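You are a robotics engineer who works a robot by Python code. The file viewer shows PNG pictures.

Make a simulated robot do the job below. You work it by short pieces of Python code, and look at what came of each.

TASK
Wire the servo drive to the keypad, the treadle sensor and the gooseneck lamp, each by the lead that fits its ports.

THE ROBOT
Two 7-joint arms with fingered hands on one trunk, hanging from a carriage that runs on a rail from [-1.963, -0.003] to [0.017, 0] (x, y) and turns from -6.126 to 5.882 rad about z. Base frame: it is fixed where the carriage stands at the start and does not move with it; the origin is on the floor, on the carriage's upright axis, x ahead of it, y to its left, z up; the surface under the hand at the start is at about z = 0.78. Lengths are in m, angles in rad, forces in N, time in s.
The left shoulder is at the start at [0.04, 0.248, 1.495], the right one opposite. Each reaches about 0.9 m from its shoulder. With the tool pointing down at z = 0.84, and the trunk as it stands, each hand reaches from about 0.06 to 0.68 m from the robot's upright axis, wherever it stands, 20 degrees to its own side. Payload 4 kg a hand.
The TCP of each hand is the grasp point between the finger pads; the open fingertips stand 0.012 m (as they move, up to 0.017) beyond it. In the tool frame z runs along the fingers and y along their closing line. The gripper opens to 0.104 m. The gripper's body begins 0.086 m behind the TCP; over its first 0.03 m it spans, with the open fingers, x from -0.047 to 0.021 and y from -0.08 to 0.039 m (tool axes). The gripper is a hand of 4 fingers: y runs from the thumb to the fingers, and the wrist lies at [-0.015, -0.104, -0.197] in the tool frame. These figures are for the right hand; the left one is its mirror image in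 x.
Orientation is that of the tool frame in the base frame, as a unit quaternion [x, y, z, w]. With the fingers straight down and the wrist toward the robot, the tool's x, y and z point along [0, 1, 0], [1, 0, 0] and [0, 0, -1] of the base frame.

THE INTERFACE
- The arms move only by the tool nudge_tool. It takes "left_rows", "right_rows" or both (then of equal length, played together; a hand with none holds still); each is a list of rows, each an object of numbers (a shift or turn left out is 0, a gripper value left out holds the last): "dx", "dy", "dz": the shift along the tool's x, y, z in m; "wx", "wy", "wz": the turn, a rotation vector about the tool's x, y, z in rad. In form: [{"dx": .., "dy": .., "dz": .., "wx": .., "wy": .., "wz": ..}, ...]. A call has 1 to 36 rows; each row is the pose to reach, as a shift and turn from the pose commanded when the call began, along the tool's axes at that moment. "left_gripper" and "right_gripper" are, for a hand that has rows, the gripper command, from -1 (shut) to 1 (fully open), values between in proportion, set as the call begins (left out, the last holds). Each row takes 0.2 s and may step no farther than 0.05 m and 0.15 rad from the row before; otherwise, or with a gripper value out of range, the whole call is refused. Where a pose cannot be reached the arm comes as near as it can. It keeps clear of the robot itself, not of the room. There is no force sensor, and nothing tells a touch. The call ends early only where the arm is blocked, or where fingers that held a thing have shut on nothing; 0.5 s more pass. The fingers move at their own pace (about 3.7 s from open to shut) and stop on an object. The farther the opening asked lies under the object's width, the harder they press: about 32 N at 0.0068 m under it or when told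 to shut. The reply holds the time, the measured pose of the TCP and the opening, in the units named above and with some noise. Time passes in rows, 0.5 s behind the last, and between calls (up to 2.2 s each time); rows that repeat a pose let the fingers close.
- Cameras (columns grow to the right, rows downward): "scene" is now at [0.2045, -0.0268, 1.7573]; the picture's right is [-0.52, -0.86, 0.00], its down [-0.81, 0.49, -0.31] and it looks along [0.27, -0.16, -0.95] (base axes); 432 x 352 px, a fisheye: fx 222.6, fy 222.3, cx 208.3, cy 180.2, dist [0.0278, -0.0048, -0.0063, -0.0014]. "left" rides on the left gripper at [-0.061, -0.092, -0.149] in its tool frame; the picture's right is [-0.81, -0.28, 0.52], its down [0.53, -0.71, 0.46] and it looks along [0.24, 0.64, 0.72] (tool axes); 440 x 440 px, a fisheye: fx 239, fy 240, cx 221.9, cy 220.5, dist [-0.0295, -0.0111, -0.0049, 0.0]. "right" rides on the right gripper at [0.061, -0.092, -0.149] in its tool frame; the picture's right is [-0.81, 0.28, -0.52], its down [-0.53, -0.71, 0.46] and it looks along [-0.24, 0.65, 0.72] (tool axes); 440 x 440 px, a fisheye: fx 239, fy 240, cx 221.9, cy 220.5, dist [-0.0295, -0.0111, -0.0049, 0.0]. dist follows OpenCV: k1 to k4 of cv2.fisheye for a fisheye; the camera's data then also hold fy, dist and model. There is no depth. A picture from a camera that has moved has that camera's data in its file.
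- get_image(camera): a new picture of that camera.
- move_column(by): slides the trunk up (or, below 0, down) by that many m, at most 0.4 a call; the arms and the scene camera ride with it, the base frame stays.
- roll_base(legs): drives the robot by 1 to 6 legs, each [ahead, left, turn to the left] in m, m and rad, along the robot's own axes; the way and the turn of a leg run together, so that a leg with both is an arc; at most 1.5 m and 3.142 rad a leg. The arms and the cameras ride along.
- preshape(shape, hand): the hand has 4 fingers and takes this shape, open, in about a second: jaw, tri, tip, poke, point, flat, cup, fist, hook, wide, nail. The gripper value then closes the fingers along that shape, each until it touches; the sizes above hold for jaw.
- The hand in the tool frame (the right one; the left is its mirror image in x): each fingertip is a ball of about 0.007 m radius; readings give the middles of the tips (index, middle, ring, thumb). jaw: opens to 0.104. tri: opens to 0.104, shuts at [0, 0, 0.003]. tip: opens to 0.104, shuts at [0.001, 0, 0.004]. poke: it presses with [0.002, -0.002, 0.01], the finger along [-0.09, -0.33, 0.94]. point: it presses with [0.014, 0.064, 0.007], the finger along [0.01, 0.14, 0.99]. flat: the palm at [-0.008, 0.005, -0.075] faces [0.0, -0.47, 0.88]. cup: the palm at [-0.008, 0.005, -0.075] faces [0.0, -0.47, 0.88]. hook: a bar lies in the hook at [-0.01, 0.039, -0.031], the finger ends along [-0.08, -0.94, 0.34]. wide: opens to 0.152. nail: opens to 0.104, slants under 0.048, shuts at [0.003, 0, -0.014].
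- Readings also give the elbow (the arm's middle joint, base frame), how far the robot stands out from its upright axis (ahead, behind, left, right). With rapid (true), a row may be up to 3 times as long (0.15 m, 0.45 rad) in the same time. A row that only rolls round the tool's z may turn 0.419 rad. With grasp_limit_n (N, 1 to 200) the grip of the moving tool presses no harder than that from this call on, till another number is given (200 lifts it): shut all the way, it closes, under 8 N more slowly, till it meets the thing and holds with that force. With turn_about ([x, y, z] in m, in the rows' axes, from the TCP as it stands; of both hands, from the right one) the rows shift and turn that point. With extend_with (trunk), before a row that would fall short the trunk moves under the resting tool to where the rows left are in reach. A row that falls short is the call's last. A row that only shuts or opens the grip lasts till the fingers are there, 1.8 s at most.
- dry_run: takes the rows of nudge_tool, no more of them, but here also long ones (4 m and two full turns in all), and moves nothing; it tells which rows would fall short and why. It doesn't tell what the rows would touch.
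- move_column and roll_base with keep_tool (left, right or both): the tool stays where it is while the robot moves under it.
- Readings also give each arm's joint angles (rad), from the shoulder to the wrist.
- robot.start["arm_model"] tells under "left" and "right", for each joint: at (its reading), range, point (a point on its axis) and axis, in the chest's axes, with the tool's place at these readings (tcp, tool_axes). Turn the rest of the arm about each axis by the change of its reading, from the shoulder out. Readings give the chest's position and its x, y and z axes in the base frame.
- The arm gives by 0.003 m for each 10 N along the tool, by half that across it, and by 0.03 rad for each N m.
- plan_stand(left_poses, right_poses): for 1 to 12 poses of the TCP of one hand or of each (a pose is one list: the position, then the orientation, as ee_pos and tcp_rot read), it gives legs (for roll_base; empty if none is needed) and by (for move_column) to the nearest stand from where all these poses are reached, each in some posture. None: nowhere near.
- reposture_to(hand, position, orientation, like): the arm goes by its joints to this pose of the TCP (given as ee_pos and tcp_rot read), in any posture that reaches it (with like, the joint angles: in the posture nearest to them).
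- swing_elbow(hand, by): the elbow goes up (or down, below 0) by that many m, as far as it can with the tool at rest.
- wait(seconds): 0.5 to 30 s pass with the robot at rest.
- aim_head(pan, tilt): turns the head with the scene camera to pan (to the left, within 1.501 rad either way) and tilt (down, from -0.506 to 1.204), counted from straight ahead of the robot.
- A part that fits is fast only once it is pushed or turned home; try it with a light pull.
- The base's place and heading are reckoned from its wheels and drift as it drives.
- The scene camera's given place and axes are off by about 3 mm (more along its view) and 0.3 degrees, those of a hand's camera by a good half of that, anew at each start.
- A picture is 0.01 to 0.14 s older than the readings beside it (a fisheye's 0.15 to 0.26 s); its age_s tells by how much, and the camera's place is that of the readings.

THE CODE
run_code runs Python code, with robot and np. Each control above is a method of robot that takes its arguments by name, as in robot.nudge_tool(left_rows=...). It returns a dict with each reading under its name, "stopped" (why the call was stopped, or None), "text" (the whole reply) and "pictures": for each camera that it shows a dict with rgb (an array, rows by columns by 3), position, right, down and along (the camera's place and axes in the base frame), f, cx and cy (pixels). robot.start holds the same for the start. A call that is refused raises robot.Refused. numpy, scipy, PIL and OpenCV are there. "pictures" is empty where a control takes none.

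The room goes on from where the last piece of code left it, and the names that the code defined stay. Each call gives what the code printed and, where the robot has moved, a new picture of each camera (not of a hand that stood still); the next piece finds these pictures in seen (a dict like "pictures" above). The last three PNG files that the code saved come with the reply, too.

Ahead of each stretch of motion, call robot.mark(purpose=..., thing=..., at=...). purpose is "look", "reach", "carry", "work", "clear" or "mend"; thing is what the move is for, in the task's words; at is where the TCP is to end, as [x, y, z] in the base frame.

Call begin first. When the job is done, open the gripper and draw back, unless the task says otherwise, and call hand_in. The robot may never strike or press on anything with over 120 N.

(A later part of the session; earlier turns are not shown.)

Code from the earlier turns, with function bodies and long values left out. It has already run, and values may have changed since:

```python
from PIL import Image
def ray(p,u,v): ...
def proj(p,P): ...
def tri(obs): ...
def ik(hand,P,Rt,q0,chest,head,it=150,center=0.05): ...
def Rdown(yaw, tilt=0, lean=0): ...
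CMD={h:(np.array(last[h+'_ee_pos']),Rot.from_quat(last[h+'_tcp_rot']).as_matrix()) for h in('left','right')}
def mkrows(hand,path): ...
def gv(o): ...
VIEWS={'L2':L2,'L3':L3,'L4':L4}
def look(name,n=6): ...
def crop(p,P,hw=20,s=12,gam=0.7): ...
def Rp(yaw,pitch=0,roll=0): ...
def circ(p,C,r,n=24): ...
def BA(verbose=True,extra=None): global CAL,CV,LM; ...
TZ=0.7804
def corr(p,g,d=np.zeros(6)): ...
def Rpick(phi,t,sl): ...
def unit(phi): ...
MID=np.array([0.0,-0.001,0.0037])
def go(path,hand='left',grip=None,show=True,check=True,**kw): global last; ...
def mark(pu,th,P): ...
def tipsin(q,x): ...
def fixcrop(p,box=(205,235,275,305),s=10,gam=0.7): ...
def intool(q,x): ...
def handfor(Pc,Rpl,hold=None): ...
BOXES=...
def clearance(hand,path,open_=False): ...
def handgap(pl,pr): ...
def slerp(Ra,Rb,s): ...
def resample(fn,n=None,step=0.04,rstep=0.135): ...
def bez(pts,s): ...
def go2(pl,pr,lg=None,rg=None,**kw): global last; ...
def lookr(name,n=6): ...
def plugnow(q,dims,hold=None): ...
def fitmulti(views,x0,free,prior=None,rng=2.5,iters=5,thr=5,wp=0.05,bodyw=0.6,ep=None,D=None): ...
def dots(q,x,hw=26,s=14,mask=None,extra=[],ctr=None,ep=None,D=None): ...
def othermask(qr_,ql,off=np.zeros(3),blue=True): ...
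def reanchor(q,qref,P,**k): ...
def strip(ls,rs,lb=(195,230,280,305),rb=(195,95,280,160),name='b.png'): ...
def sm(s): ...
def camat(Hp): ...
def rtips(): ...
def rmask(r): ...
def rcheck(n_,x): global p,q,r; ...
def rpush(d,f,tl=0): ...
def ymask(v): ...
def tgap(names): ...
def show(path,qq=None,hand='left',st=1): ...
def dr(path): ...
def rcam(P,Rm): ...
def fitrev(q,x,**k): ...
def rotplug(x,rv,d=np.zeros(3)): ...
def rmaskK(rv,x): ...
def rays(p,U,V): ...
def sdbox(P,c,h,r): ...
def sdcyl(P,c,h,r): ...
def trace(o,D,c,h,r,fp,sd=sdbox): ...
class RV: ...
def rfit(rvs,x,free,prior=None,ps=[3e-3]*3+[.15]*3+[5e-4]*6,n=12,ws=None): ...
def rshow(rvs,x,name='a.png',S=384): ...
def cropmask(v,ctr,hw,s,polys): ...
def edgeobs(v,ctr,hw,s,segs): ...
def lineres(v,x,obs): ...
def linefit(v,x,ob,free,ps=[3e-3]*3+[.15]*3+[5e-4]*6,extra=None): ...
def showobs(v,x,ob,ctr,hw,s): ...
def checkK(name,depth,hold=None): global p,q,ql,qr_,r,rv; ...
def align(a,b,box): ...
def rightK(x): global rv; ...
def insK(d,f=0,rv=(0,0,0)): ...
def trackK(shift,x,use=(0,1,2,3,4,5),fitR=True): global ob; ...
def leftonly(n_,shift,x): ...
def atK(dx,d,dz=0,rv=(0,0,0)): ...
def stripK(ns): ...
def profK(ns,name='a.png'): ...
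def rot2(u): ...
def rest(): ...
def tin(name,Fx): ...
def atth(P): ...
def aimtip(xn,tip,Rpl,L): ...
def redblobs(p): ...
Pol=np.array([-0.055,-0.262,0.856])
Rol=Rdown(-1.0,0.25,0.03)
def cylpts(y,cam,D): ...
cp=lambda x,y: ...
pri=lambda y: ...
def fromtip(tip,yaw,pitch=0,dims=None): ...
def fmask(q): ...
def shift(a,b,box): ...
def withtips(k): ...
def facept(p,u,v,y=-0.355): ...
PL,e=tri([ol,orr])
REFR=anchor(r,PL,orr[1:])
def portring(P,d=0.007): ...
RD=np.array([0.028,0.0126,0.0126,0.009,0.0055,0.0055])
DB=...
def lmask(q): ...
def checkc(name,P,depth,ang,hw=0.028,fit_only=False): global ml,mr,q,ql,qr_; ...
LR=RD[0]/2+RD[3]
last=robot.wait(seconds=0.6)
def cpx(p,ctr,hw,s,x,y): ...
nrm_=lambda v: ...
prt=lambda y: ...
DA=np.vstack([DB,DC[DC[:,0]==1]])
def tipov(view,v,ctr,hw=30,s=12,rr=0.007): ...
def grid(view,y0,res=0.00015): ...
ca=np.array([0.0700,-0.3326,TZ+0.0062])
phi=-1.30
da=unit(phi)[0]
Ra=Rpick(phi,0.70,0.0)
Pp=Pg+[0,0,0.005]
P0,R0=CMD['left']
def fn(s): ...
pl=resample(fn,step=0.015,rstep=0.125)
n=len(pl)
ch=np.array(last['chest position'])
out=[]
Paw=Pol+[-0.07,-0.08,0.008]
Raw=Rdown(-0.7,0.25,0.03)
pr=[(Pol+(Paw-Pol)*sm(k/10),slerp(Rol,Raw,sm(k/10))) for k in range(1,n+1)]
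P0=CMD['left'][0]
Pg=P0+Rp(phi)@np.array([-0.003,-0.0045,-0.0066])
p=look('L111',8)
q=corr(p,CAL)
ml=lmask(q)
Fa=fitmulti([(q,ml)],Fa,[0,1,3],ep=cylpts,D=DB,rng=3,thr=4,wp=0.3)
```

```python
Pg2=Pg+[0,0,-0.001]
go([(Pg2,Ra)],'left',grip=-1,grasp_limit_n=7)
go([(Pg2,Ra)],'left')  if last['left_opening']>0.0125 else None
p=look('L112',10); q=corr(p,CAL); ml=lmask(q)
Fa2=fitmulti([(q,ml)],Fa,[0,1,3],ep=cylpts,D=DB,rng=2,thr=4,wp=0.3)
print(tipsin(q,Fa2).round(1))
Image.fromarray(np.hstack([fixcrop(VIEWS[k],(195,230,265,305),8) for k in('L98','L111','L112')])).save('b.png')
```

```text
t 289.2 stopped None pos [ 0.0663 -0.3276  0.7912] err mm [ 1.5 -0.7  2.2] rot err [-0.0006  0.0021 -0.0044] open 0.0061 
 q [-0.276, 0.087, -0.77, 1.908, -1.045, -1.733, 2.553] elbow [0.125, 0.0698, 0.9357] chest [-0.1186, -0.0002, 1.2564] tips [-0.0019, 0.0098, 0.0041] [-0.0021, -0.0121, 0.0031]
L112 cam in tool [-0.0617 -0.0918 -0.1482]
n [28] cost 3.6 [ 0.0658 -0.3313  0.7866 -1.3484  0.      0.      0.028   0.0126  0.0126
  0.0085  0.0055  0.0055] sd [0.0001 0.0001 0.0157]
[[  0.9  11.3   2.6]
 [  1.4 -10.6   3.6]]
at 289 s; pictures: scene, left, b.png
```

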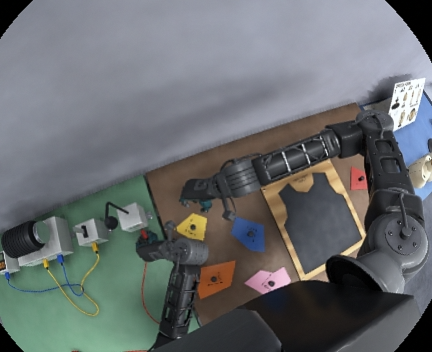

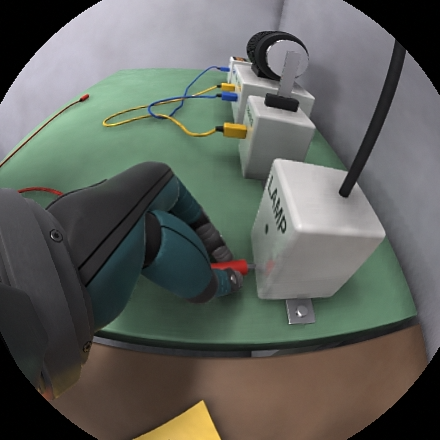

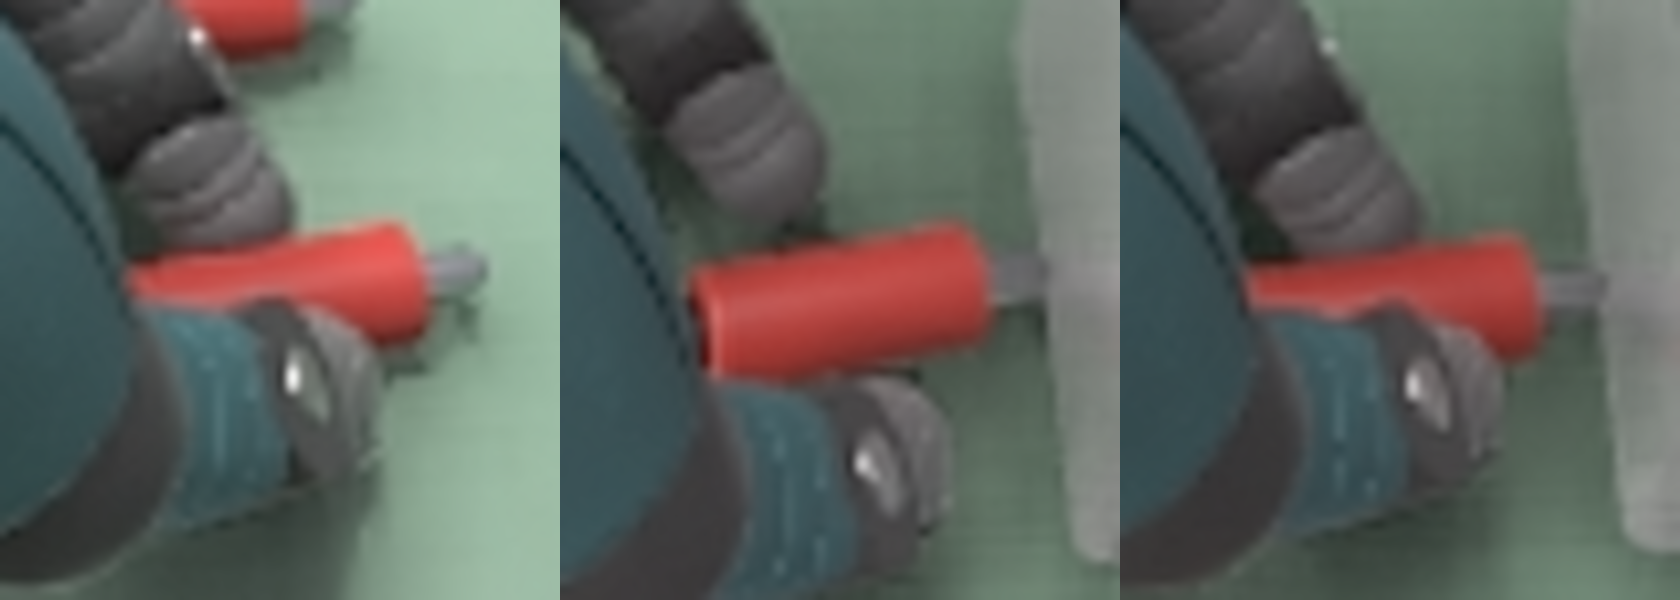

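```python
HOLD=intool(q,Fa2); print(HOLD)
HS=(np.array([-0.0005,-0.001,0.0036]),Rpick(0,0.72,0).T)   # wanted hold: axis through both ball centres
EDGE=np.array([PL[0]+0.035,-0.372,PL[2]+0.041]); rs=0.82; nd=np.array([np.sin(rs),0,np.cos(rs)]); RS=Rp(-np.pi/2,0,-rs)
def seatpose(d): return handfor(EDGE+nd*(0.006+d/1000),RS,HS)
P0,R0=CMD['left']; c1=P0+R0@HS[0]+[0,0.006,0.012]; ce=EDGE+nd*(0.006+0.008)
def fn(s):
    c=bez([c1,c1+[0.005,0.025,0.035],[0.13,-0.29,0.89],[0.135,-0.35,0.895],ce],s)
    Rm=slerp(R0,seatpose(0)[1],sm(s/0.8)); return (c-Rm@HS[0],Rm)
pl=[(P0+[0,0.0015,0.005],R0),(P0+[0,0.006,0.012],R0)]+resample(fn,step=0.02,rstep=0.12); n=len(pl)
pr=[(Paw+(Pol-Paw)*sm((k-5)/(n-5)),slerp(Raw,Rol,sm((k-5)/(n-5)))) for k in range(1,n+1)]
print(n,clearance('left',pl[2:-1]),clearance('left',[seatpose(0)]),handgap(pl,pr)); show(pl,st=3)
tipd=[np.linalg.norm((lambda t:t-np.clip(t,*BOXES['lamp']))(P+Rm@(HOLD[0]+HOLD[1][:,0]*LR))) for P,Rm in pl]; print(np.round(tipd,3))
print(robot.dry_run(left_rows=mkrows('left',pl),right_rows=mkrows('right',pr))['text'][:300])
```

```text
(array([ 0.0009, -0.0014,  0.0052]), array([[-0.7645, -0.0354, -0.6436],
       [-0.044 ,  0.999 , -0.0027],
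       [ 0.6431,  0.0262, -0.7653]]))
12 {'lamp': 0.014, 'neck': 0.018, 'head': 0.031, 'treadle': 0.027, 'table': 0.027, 'puzzle': 0.044} {'lamp': 0.003, 'neck': 0.007, 'head': 0.026, 'treadle': 0.026, 'lever': 0.046} 0.06
[ 0.065 -0.325  0.794] [-0.34  0.02 -0.72  1.91 -1.12 -1.67  2.52] el [0.11 0.08 0.94] wr [-0.072 -0.22   0.935] 0.0
[ 0.08  -0.306  0.832] [-0.52  0.   -0.62  2.17 -1.08 -1.54  2.38] el [0.09 0.14 0.96] wr [-0.034 -0.192  0.988] 0.0
[ 0.107 -0.307  0.865] [-0.62  0.06 -0.39  2.45 -0.59 -1.39  2.19] el [0.11 0.17 0.98] wr [ 0.06  -0.177  1.04 ] 0.0
[ 0.128 -0.334  0.885] [-0.55  0.11 -0.08  2.48  0.07 -1.37  2.05] el [0.14 0.15 0.97] wr [ 0.152 -0.193  1.057] 0.0
[ 0.126 -0.369  0.877] [-0.43  0.12 -0.09  2.38  0.11 -1.38  2.06] el [0.15 0.11 0.95] wr [ 0.156 -0.228  1.048] 0.0
[0.002 0.006 0.015 0.021 0.023 0.022 0.019 0.015 0.012 0.017 0.018 0.009]
every row is in reach
left fingertips at the last pose, as now bent (base frame): [[0.133, -0.375, 0.869], [0.149, -0.331, 0.903], [0.143, -0.312, 0.903], [0.118, -0.374, 0.886]]
right fingertips at the last pose, as now bent (base frame): [[-0.041, -0.281, 0.852], [-0.074, -0.27, 0.9], [-0.09, -0.2
at 289 s; pictures: scene
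```

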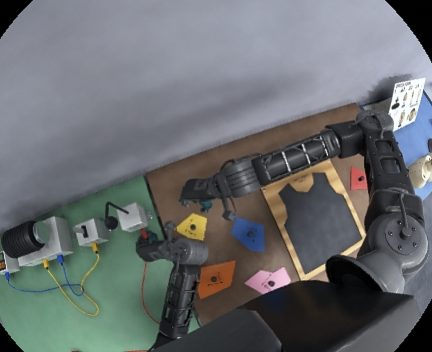

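```python
pl[0]=(P0+[0,0.002,0.004],R0)
mark('mend','red lead plug for the gooseneck lamp',seatpose(0)[0])
go2(pl,pr)
p=look('L113',10); q=corr(p,CAL); r=lookr('R113',10); x=plugnow(q,RD)
Image.fromarray(np.hstack([crop(q,x[:3],40,10),crop(r,x[:3],40,10)])).save('a.png')
```

```text
t 292.1 None [] [-0.1187, 0.0, 1.2563]
left [ 0.1281 -0.3708  0.8779] [ 1.8 -1.5  0.5] [ 0.0032 -0.0012  0.003 ] 0.0058 [-0.382, 0.344, -0.164, 2.374, 0.18, -1.37, 2.274] [0.2207, 0.1047, 0.9607]
right [-0.0543 -0.262   0.8546] [ 0.7  0.  -1.4] [ 0.0023 -0.0048  0.003 ] 0.0359 [0.714, 0.688, -1.614, 2.358, 0.145, -1.236, 1.422] [-0.5064, -0.285, 1.0502]
L113 cam in tool [-0.0623 -0.0923 -0.149 ]
at 292 s; pictures: scene, right, left, a.png
```

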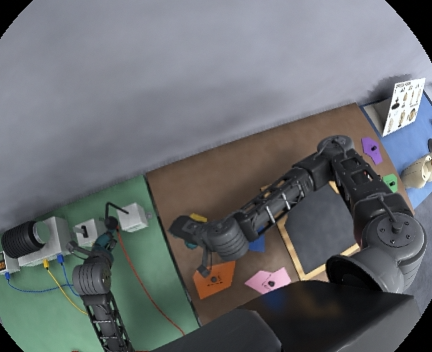

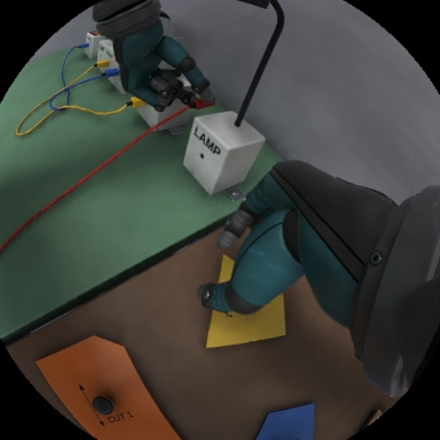

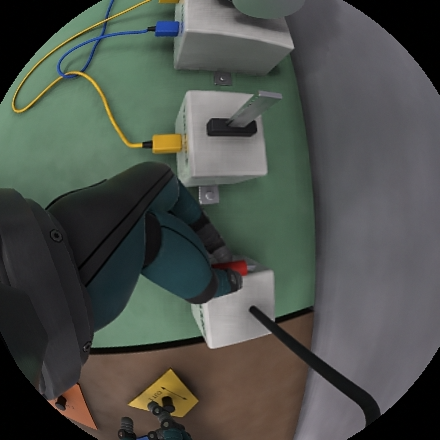

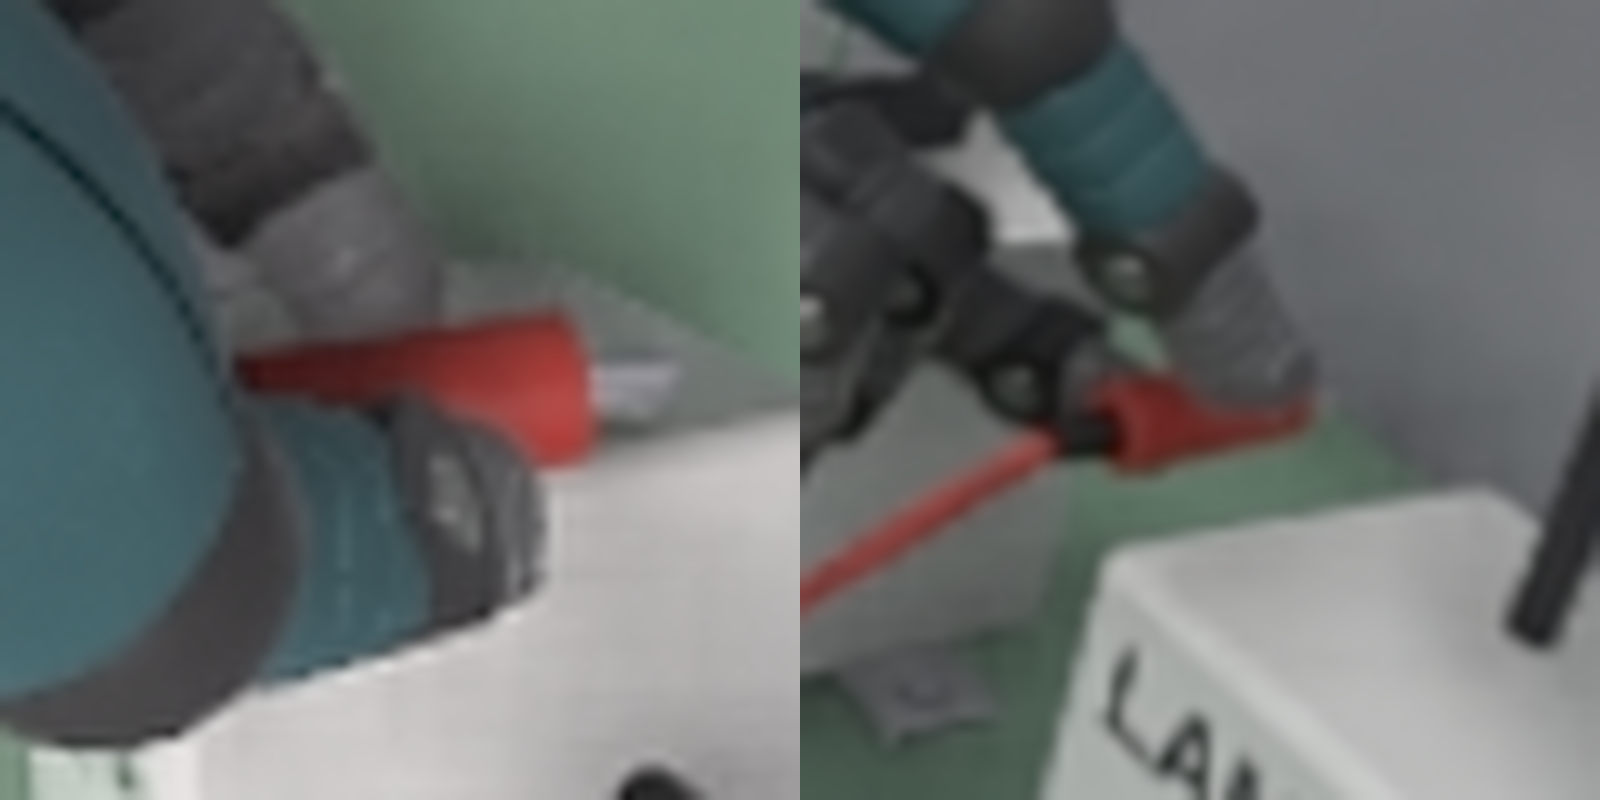

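```python
qr_=reanchor(r,REFR,PL,hw=0.028); print(qr_['position']-r['position'])
ctr=x[:3]
def plane2(view,src,pts):
    d=[ray(view,*cpx(src,ctr,40,10,*p_)) for p_ in pts]; d=np.mean([nrm_(e[[0,2]]) for e in d],0); nn=nrm_([-d[1],d[0]]); return nn,nn@view['position'][[0,2]],[nrm_(ray(view,*cpx(src,ctr,40,10,*p_))[[0,2]]).round(4) for p_ in pts]
eL=plane2(q,q,[(610,450),(700,432),(780,415)]); eR=plane2(qr_,r,[(1150-800,541),(1300-800,514),(1440-800,490)])
print(eL[2],eR[2])
E=np.linalg.solve([eL[0],eR[0]],[eL[1],eR[1]]); print('ridge',E)
c,e=tri([(q,*proj(q,x[:3])),(qr_,*cpx(r,ctr,40,10,1215-800,405))]); print(c,e,x[:3])
ml=lmask(q); mr=othermask(qr_,q,c-x[:3],blue=False)
F=fitmulti([(q,ml),(qr_,mr)],np.r_[c,x[3:]],[0,1,2,3,4],ep=cylpts,D=DB,rng=2,wp=0.3)
print('axis-ridge mm',(F[[0,2]]-E)*1000,F[3]+np.pi/2,F[4],tipsin(q,F).round(1))
ex=[(np.array([E[0],-0.3543,E[1]]),np.array([E[0],-0.42,E[1]]))]
Image.fromarray(np.hstack([dots(q,F,hw=30,s=12,mask=ml,ep=cylpts,D=DA,extra=ex,ctr=F[:3]),dots(qr_,F,hw=30,s=12,mask=mr,ep=cylpts,D=DA,extra=ex+circ(qr_,q['T']+q['Rt']@q['tips'][3],0.008),ctr=F[:3])])).save('a.png')
```

```text
label match 0.957
[-0.0005 -0.0013  0.0007]
[array([-0.3244, -0.9459]), array([-0.3244, -0.9459]), array([-0.3242, -0.946 ])] [array([ 0.7874, -0.6164]), array([ 0.788 , -0.6157]), array([ 0.7892, -0.6142])]
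ridge [0.1132 0.8644]
[ 0.1236 -0.3754  0.877 ] [array([1.6, 0.8]), array([-1.1,  0.2])] [ 0.1243 -0.3743  0.8765]
n [29, 26] cost 5.5 [ 0.1238 -0.3742  0.8763 -1.5712 -0.1012 -0.8146  0.028   0.0126  0.0126
  0.0085  0.0055  0.0055] sd [0.0001 0.0001 0.0002 0.0118 0.0217]
axis-ridge mm [10.6153 11.8417] -0.0003889748496346268 -0.10117498516502167 [[  1.   11.7   2.3]
 [  1.9 -11.7   2.8]]
at 292 s; pictures: a.png
```

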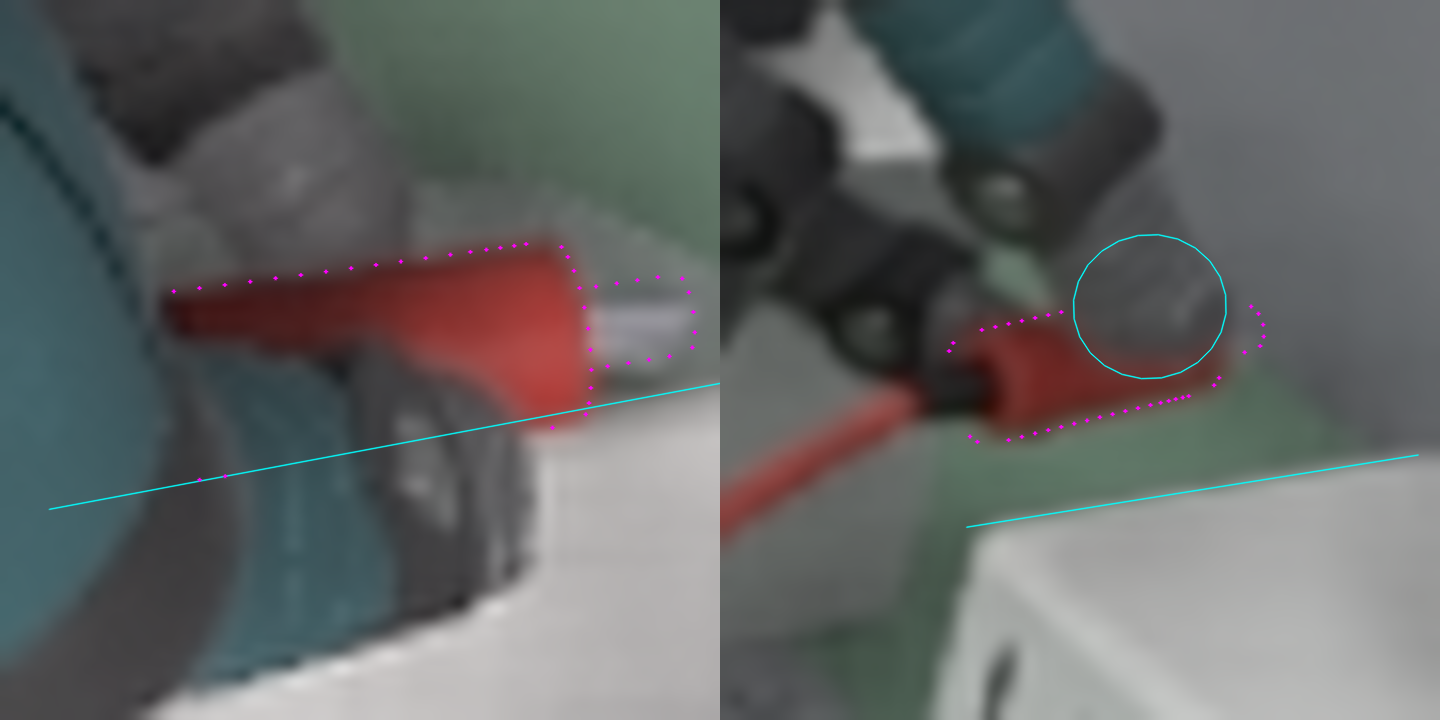

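```python
F113=F.copy(); HOLD=intool(q,F)
S0=CMD['left']; ty=np.array([np.cos(rs),0,-np.sin(rs)])
def sp(d,lat=1.2): return (S0[0]-nd*d/1000+ty*lat/1000,S0[1])
def seatcheck(name):
    global q,F,qr_
    p=look('L'+name,10); q=corr(p,CAL); r=lookr('R'+name,10); qr_=reanchor(r,REFR,PL,hw=0.028); x=plugnow(q,RD)
    ml=lmask(q); mr=othermask(qr_,q,blue=False)
    F=fitmulti([(q,ml),(qr_,mr)],x,[0,1,2],ep=cylpts,D=DB,rng=3,wp=0.1)
    F=fitmulti([(q,ml),(qr_,mr)],F,[0,1,2,3,4],ep=cylpts,D=DB,rng=2,wp=0.3)
    print('axis-ridge mm',(F[[0,2]]-E)*1000,'ang',round(F[3]+np.pi/2,3),round(F[4],3),'tips',tipsin(q,F).round(1).tolist(),'px',proj(q,F[:3]).round(2))
    Image.fromarray(np.hstack([dots(q,F,hw=30,s=12,mask=ml,ep=cylpts,D=DA,extra=ex,ctr=F[:3]),dots(qr_,F,hw=30,s=12,mask=mr,ep=cylpts,D=DA,extra=ex+circ(qr_,q['T']+q['Rt']@q['tips'][3],0.008),ctr=F[:3])])).save('a.png')
mark('mend','red lead plug for the gooseneck lamp',sp(13)[0])
go([sp(6),sp(9.5),sp(12)],'left')
seatcheck('114')
RB2=(160,70,245,135)
strip(['L113','L114'],['R113','R114'],rb=RB2)
```

```text
t 293.2 stopped None pos [ 0.1216 -0.3712  0.8702] err mm [ 3.2 -1.9  1.9] rot err [ 0.0001 -0.005   0.0025] open 0.006 
 q [-0.394, 0.332, -0.187, 2.36, 0.147, -1.346, 2.279] elbow [0.2158, 0.1052, 0.96] chest [-0.1182, -0.001, 1.2558] tips [-0.0013, 0.0111, 0.0047] [-0.0022, -0.0122, 0.0029]
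L114 cam in tool [-0.0608 -0.0913 -0.1489]
label match 0.946
n [28, 29] cost 8.4 [ 0.1184 -0.3735  0.869  -1.5704 -0.1027 -0.8116  0.028   0.0126  0.0126
  0.0085  0.0055  0.0055] sd [0.0001 0.0001 0.0002]
n [28, 29] cost 7.3 [ 0.1183 -0.3735  0.8691 -1.5608 -0.0594 -0.8116  0.028   0.0126  0.0126
  0.0085  0.0055  0.0055] sd [0.0001 0.0001 0.0002 0.012  0.0215]
axis-ridge mm [5.1627 4.6277] ang 0.01 -0.059 tips [[1.1, 13.1, 0.4], [1.6, -10.2, 2.4]] px [227.99 268.78]
at 293 s; pictures: scene, left, a.png, b.png
```

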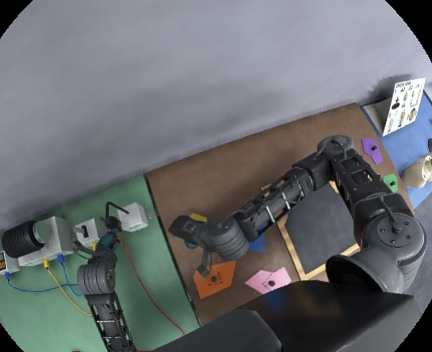

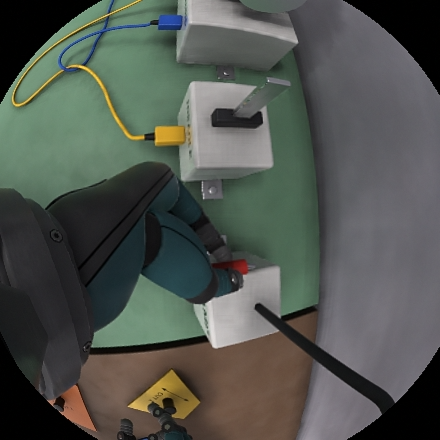

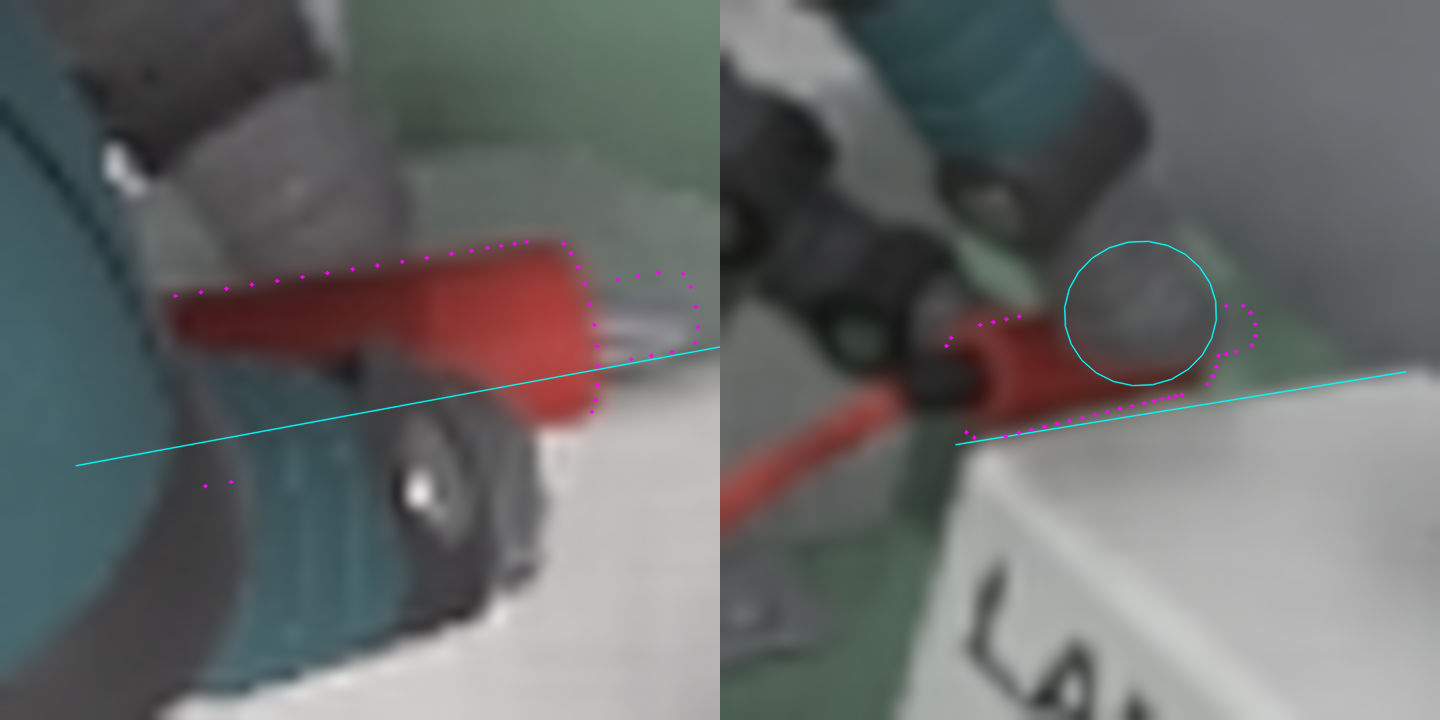

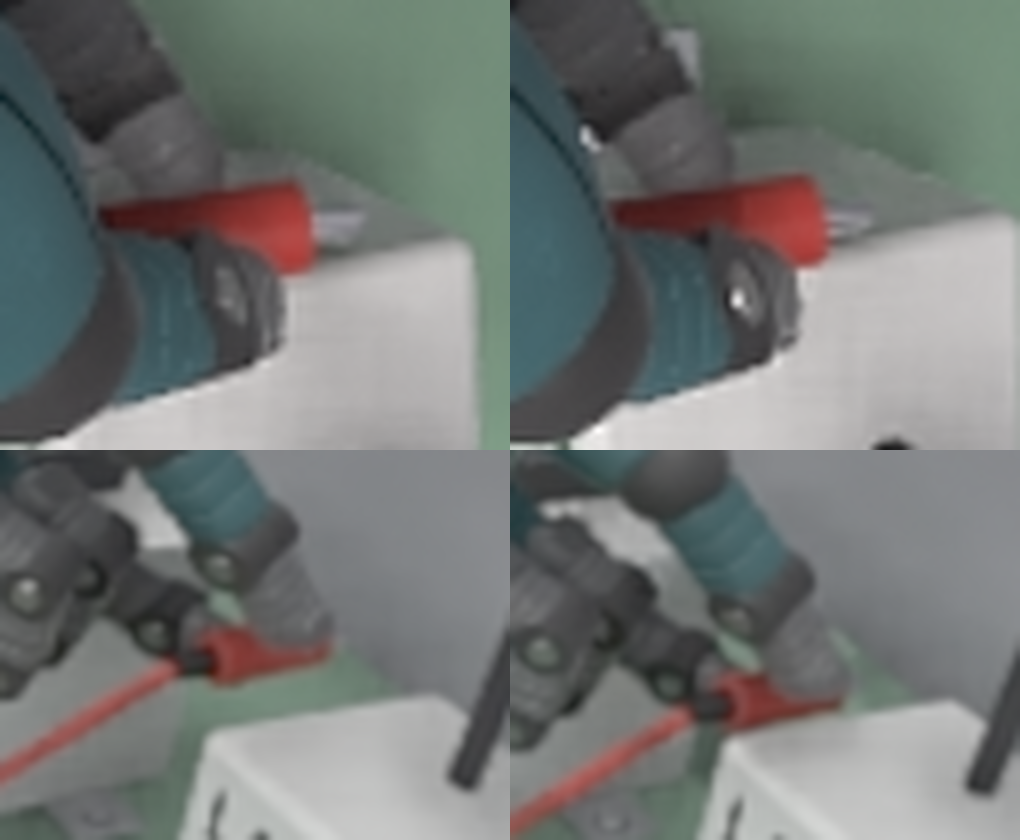

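```python
HOLD=intool(q,F)
go([sp(15)],'left')
seatcheck('115')
strip(['L113','L114','L115'],['R113','R114','R115'],rb=RB2)
```

```text
t 293.9 stopped None pos [ 0.1218 -0.3703  0.8676] err mm [ 5.6 -1.   1.3] rot err [ 0.0015 -0.0075  0.0044] open 0.0048 
 q [-0.391, 0.34, -0.197, 2.356, 0.141, -1.34, 2.293] elbow [0.219, 0.107, 0.9577] chest [-0.1187, 0.0003, 1.2547] tips [-0.0013, 0.0111, 0.0047] [-0.0028, -0.0109, 0.0027]
L115 cam in tool [-0.0602 -0.0914 -0.1496]
label match 0.985
n [27, 26] cost 12.8 [ 0.1195 -0.3724  0.8666 -1.5593 -0.0594 -0.8107  0.028   0.0126  0.0126
  0.0085  0.0055  0.0055] sd [0.0001 0.0002 0.0002]
n [27, 26] cost 9.8 [ 0.1195 -0.3723  0.8668 -1.5696  0.0213 -0.8107  0.028   0.0126  0.0126
  0.0085  0.0055  0.0055] sd [0.0001 0.0002 0.0002 0.0121 0.0222]
axis-ridge mm [6.3113 2.4049] ang 0.001 0.021 tips [[1.6, 12.3, -0.5], [1.1, -9.6, 2.1]] px [228.14 267.4 ]
at 294 s; pictures: scene, a.png, b.png
```

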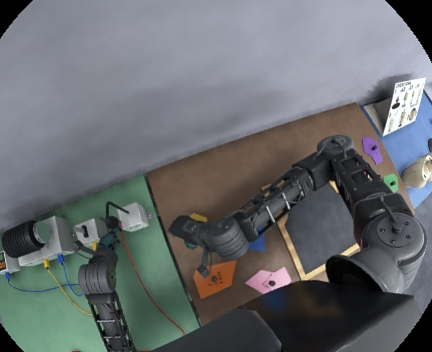

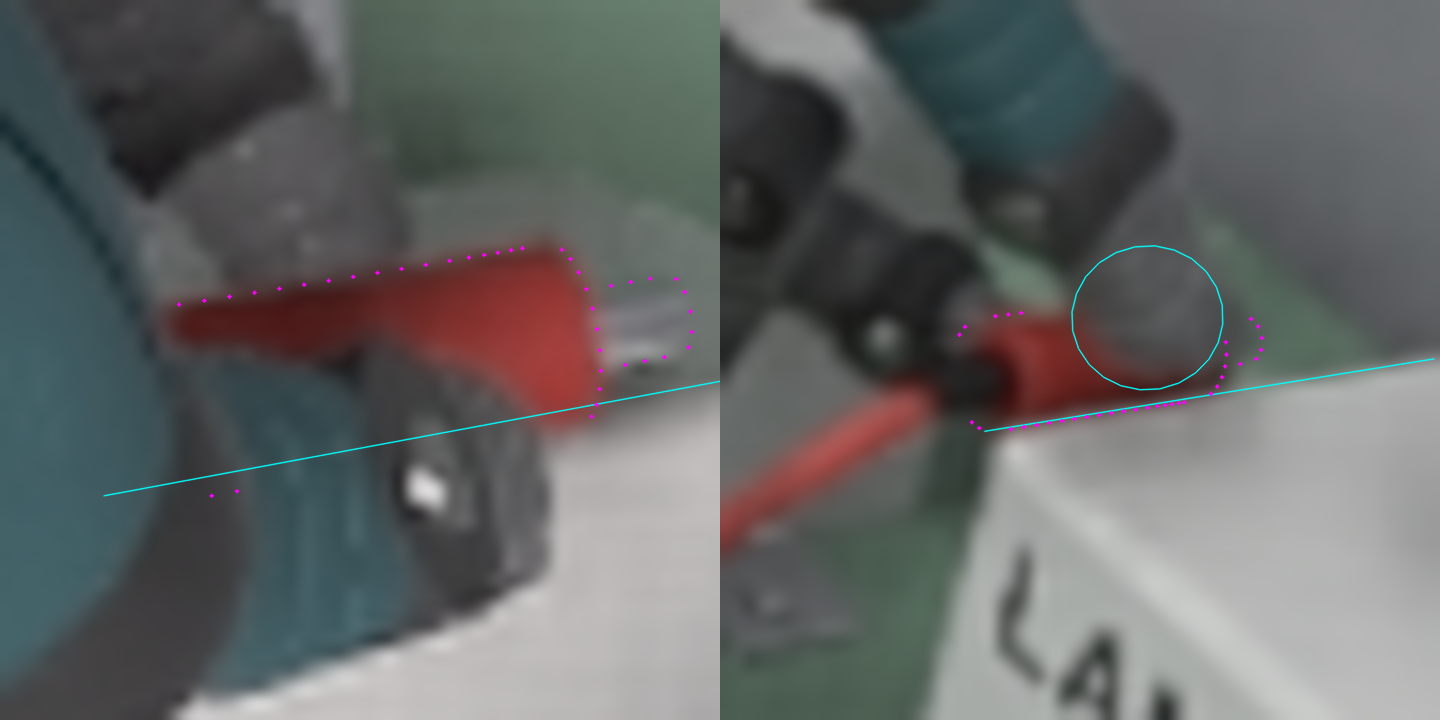

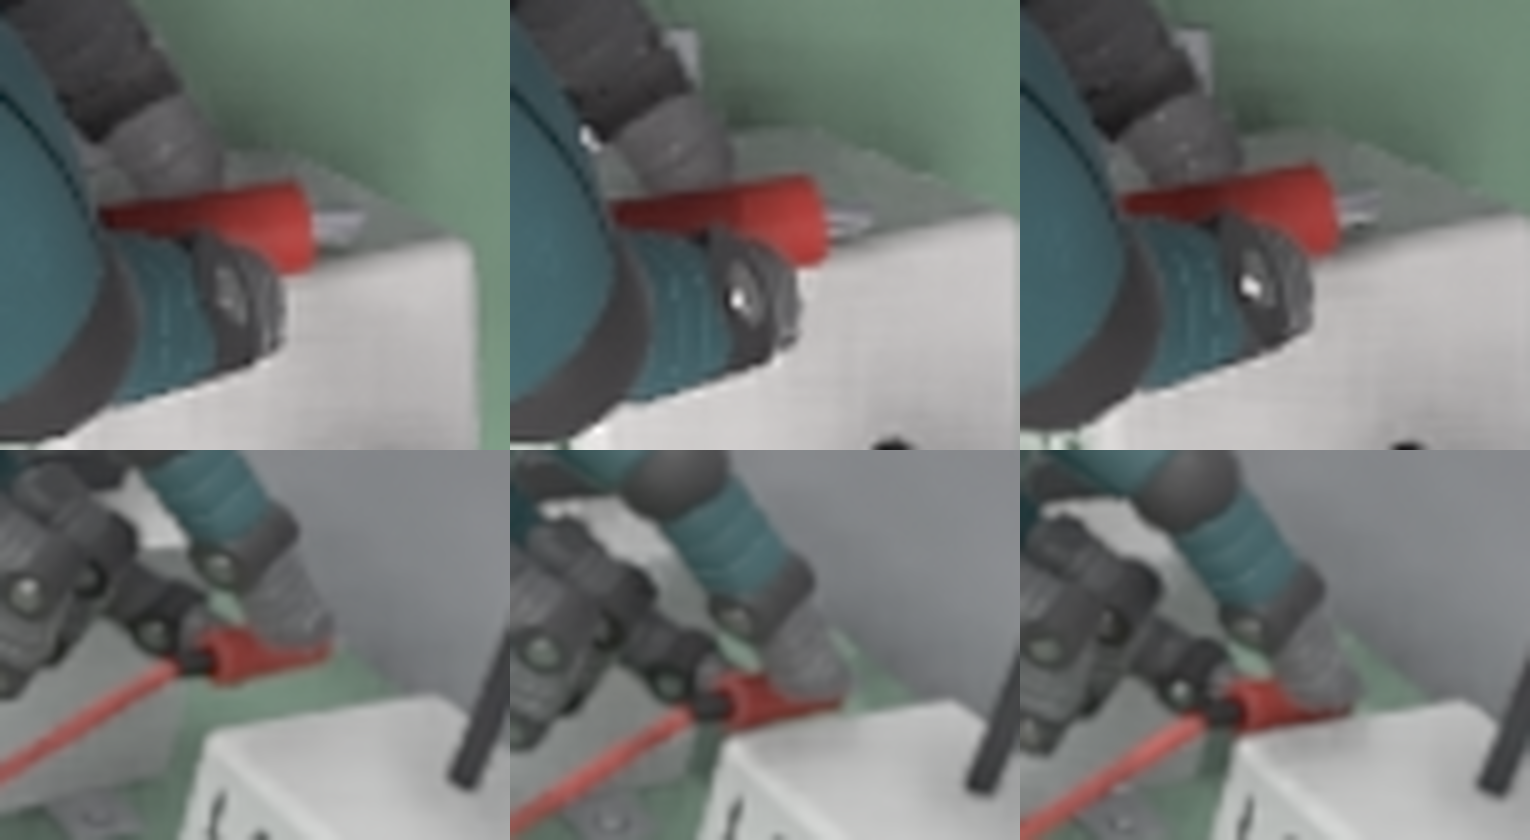

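```python
HOLD=intool(q,F)
go([sp(10),sp(4)],'left')
seatcheck('116')
strip(['L113','L115','L116'],['R113','R115','R116'],rb=RB2)
```

```text
t 294.8 stopped None pos [ 0.1245 -0.3701  0.8746] err mm [ 0.3 -0.8  0.8] rot err [ 0.0045 -0.0032  0.0015] open 0.0045 
 q [-0.387, 0.347, -0.178, 2.372, 0.166, -1.36, 2.285] elbow [0.2221, 0.1063, 0.9605] chest [-0.1198, -0.0005, 1.2543] tips [-0.0008, 0.0094, 0.005] [-0.0008, -0.0125, 0.0032]
L116 cam in tool [-0.062  -0.0915 -0.1489]
label match 0.97
n [29, 9] cost 6.9 [ 0.1221 -0.3717  0.8777 -1.5732  0.0207 -0.8158  0.028   0.0126  0.0126
  0.0085  0.0055  0.0055] sd [0.0001 0.0002 0.0004]
n [28, 14] cost 9.8 [ 0.1212 -0.3736  0.8744 -1.6575  0.262  -0.8158  0.028   0.0126  0.0126
  0.0085  0.0055  0.0055] sd [0.0001 0.0002 0.0003 0.0148 0.037 ]
axis-ridge mm [8.0237 9.982 ] ang -0.087 0.262 tips [[2.9, 11.2, 0.2], [-1.4, -10.3, 1.2]] px [228.02 268.87]
at 295 s; pictures: scene, left, a.png, b.png
```

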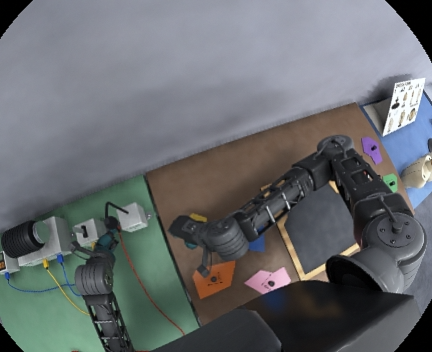

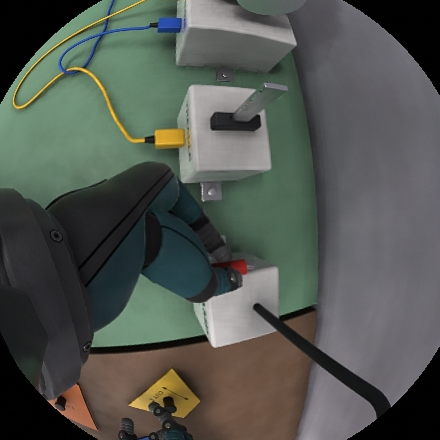

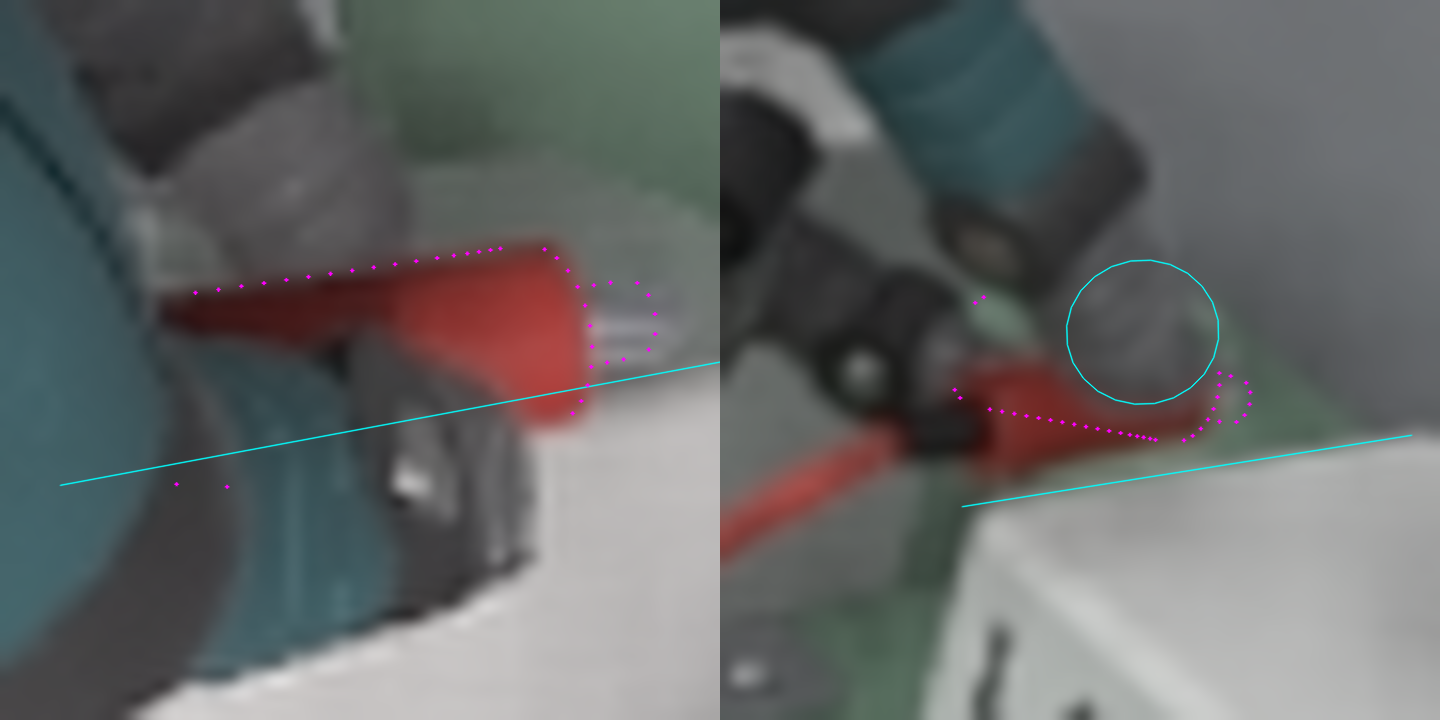

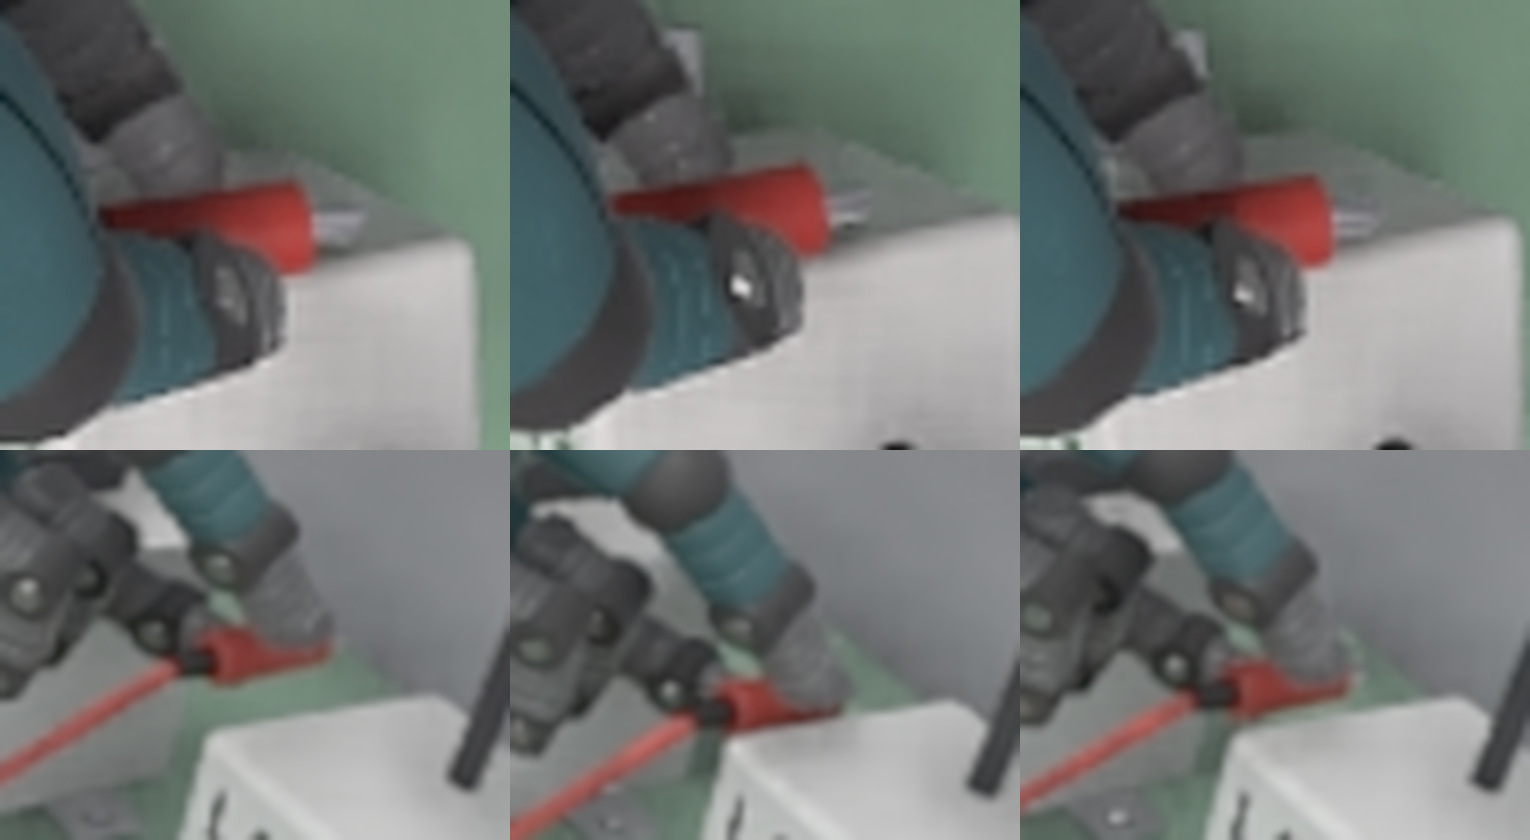

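```python
HOLD=intool(corr(VIEWS['L113'],CAL),F113)
go([sp(8,0.6),sp(11,0.3)],'left')
go([sp(12,0.1),sp(13.3,-0.1),sp(14.5,-0.3)],'left',grip=-1,grasp_limit_n=2.5)
HOLD=(HOLD[0]-0.002*np.array([0.66,0,0.75]),HOLD[1])
seatcheck('117')
strip(['L113','L116','L117'],['R113','R116','R117'],rb=RB2)
```

```text
t 295.7 stopped None pos [ 0.1215 -0.3704  0.8728] err mm [ 3.  -1.1  3.1] rot err [ 0.0022 -0.0026  0.0039] open 0.0062 
 q [-0.389, 0.34, -0.19, 2.367, 0.15, -1.353, 2.288] elbow [0.2179, 0.1075, 0.9575] chest [-0.1193, -0.0005, 1.2544] tips [-0.0019, 0.0098, 0.0036] [-0.0008, -0.0125, 0.0032]
t 296.8 stopped None pos [ 0.1198 -0.37    0.8691] err mm [ 4.3 -0.7  1.4] rot err [ 0.0036 -0.0051  0.0059] open 0.0045 
 q [-0.389, 0.335, -0.197, 2.36, 0.14, -1.346, 2.29] elbow [0.2158, 0.1051, 0.9579] chest [-0.1193, -0.0003, 1.2543] tips [-0.0017, 0.0115, 0.0053] [-0.0018, -0.0124, 0.0025]
L117 cam in tool [-0.0618 -0.0918 -0.1495]
label match 0.979
n [30, 20] cost 4.4 [ 0.1188 -0.3734  0.8683 -1.5695 -0.1021 -0.8129  0.028   0.0126  0.0126
  0.0085  0.0055  0.0055] sd [0.0001 0.0001 0.0002]
n [31, 20] cost 7.2 [ 0.1189 -0.3735  0.8683 -1.5757 -0.1175 -0.8129  0.028   0.0126  0.0126
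  0.0085  0.0055  0.0055] sd [0.0001 0.0001 0.0002 0.014  0.0331]
axis-ridge mm [5.6678 3.8717] ang -0.005 -0.118 tips [[0.4, 11.5, -1.0], [1.1, -12.4, 1.2]] px [228.35 265.68]
at 297 s; pictures: scene, left, a.png, b.png
```

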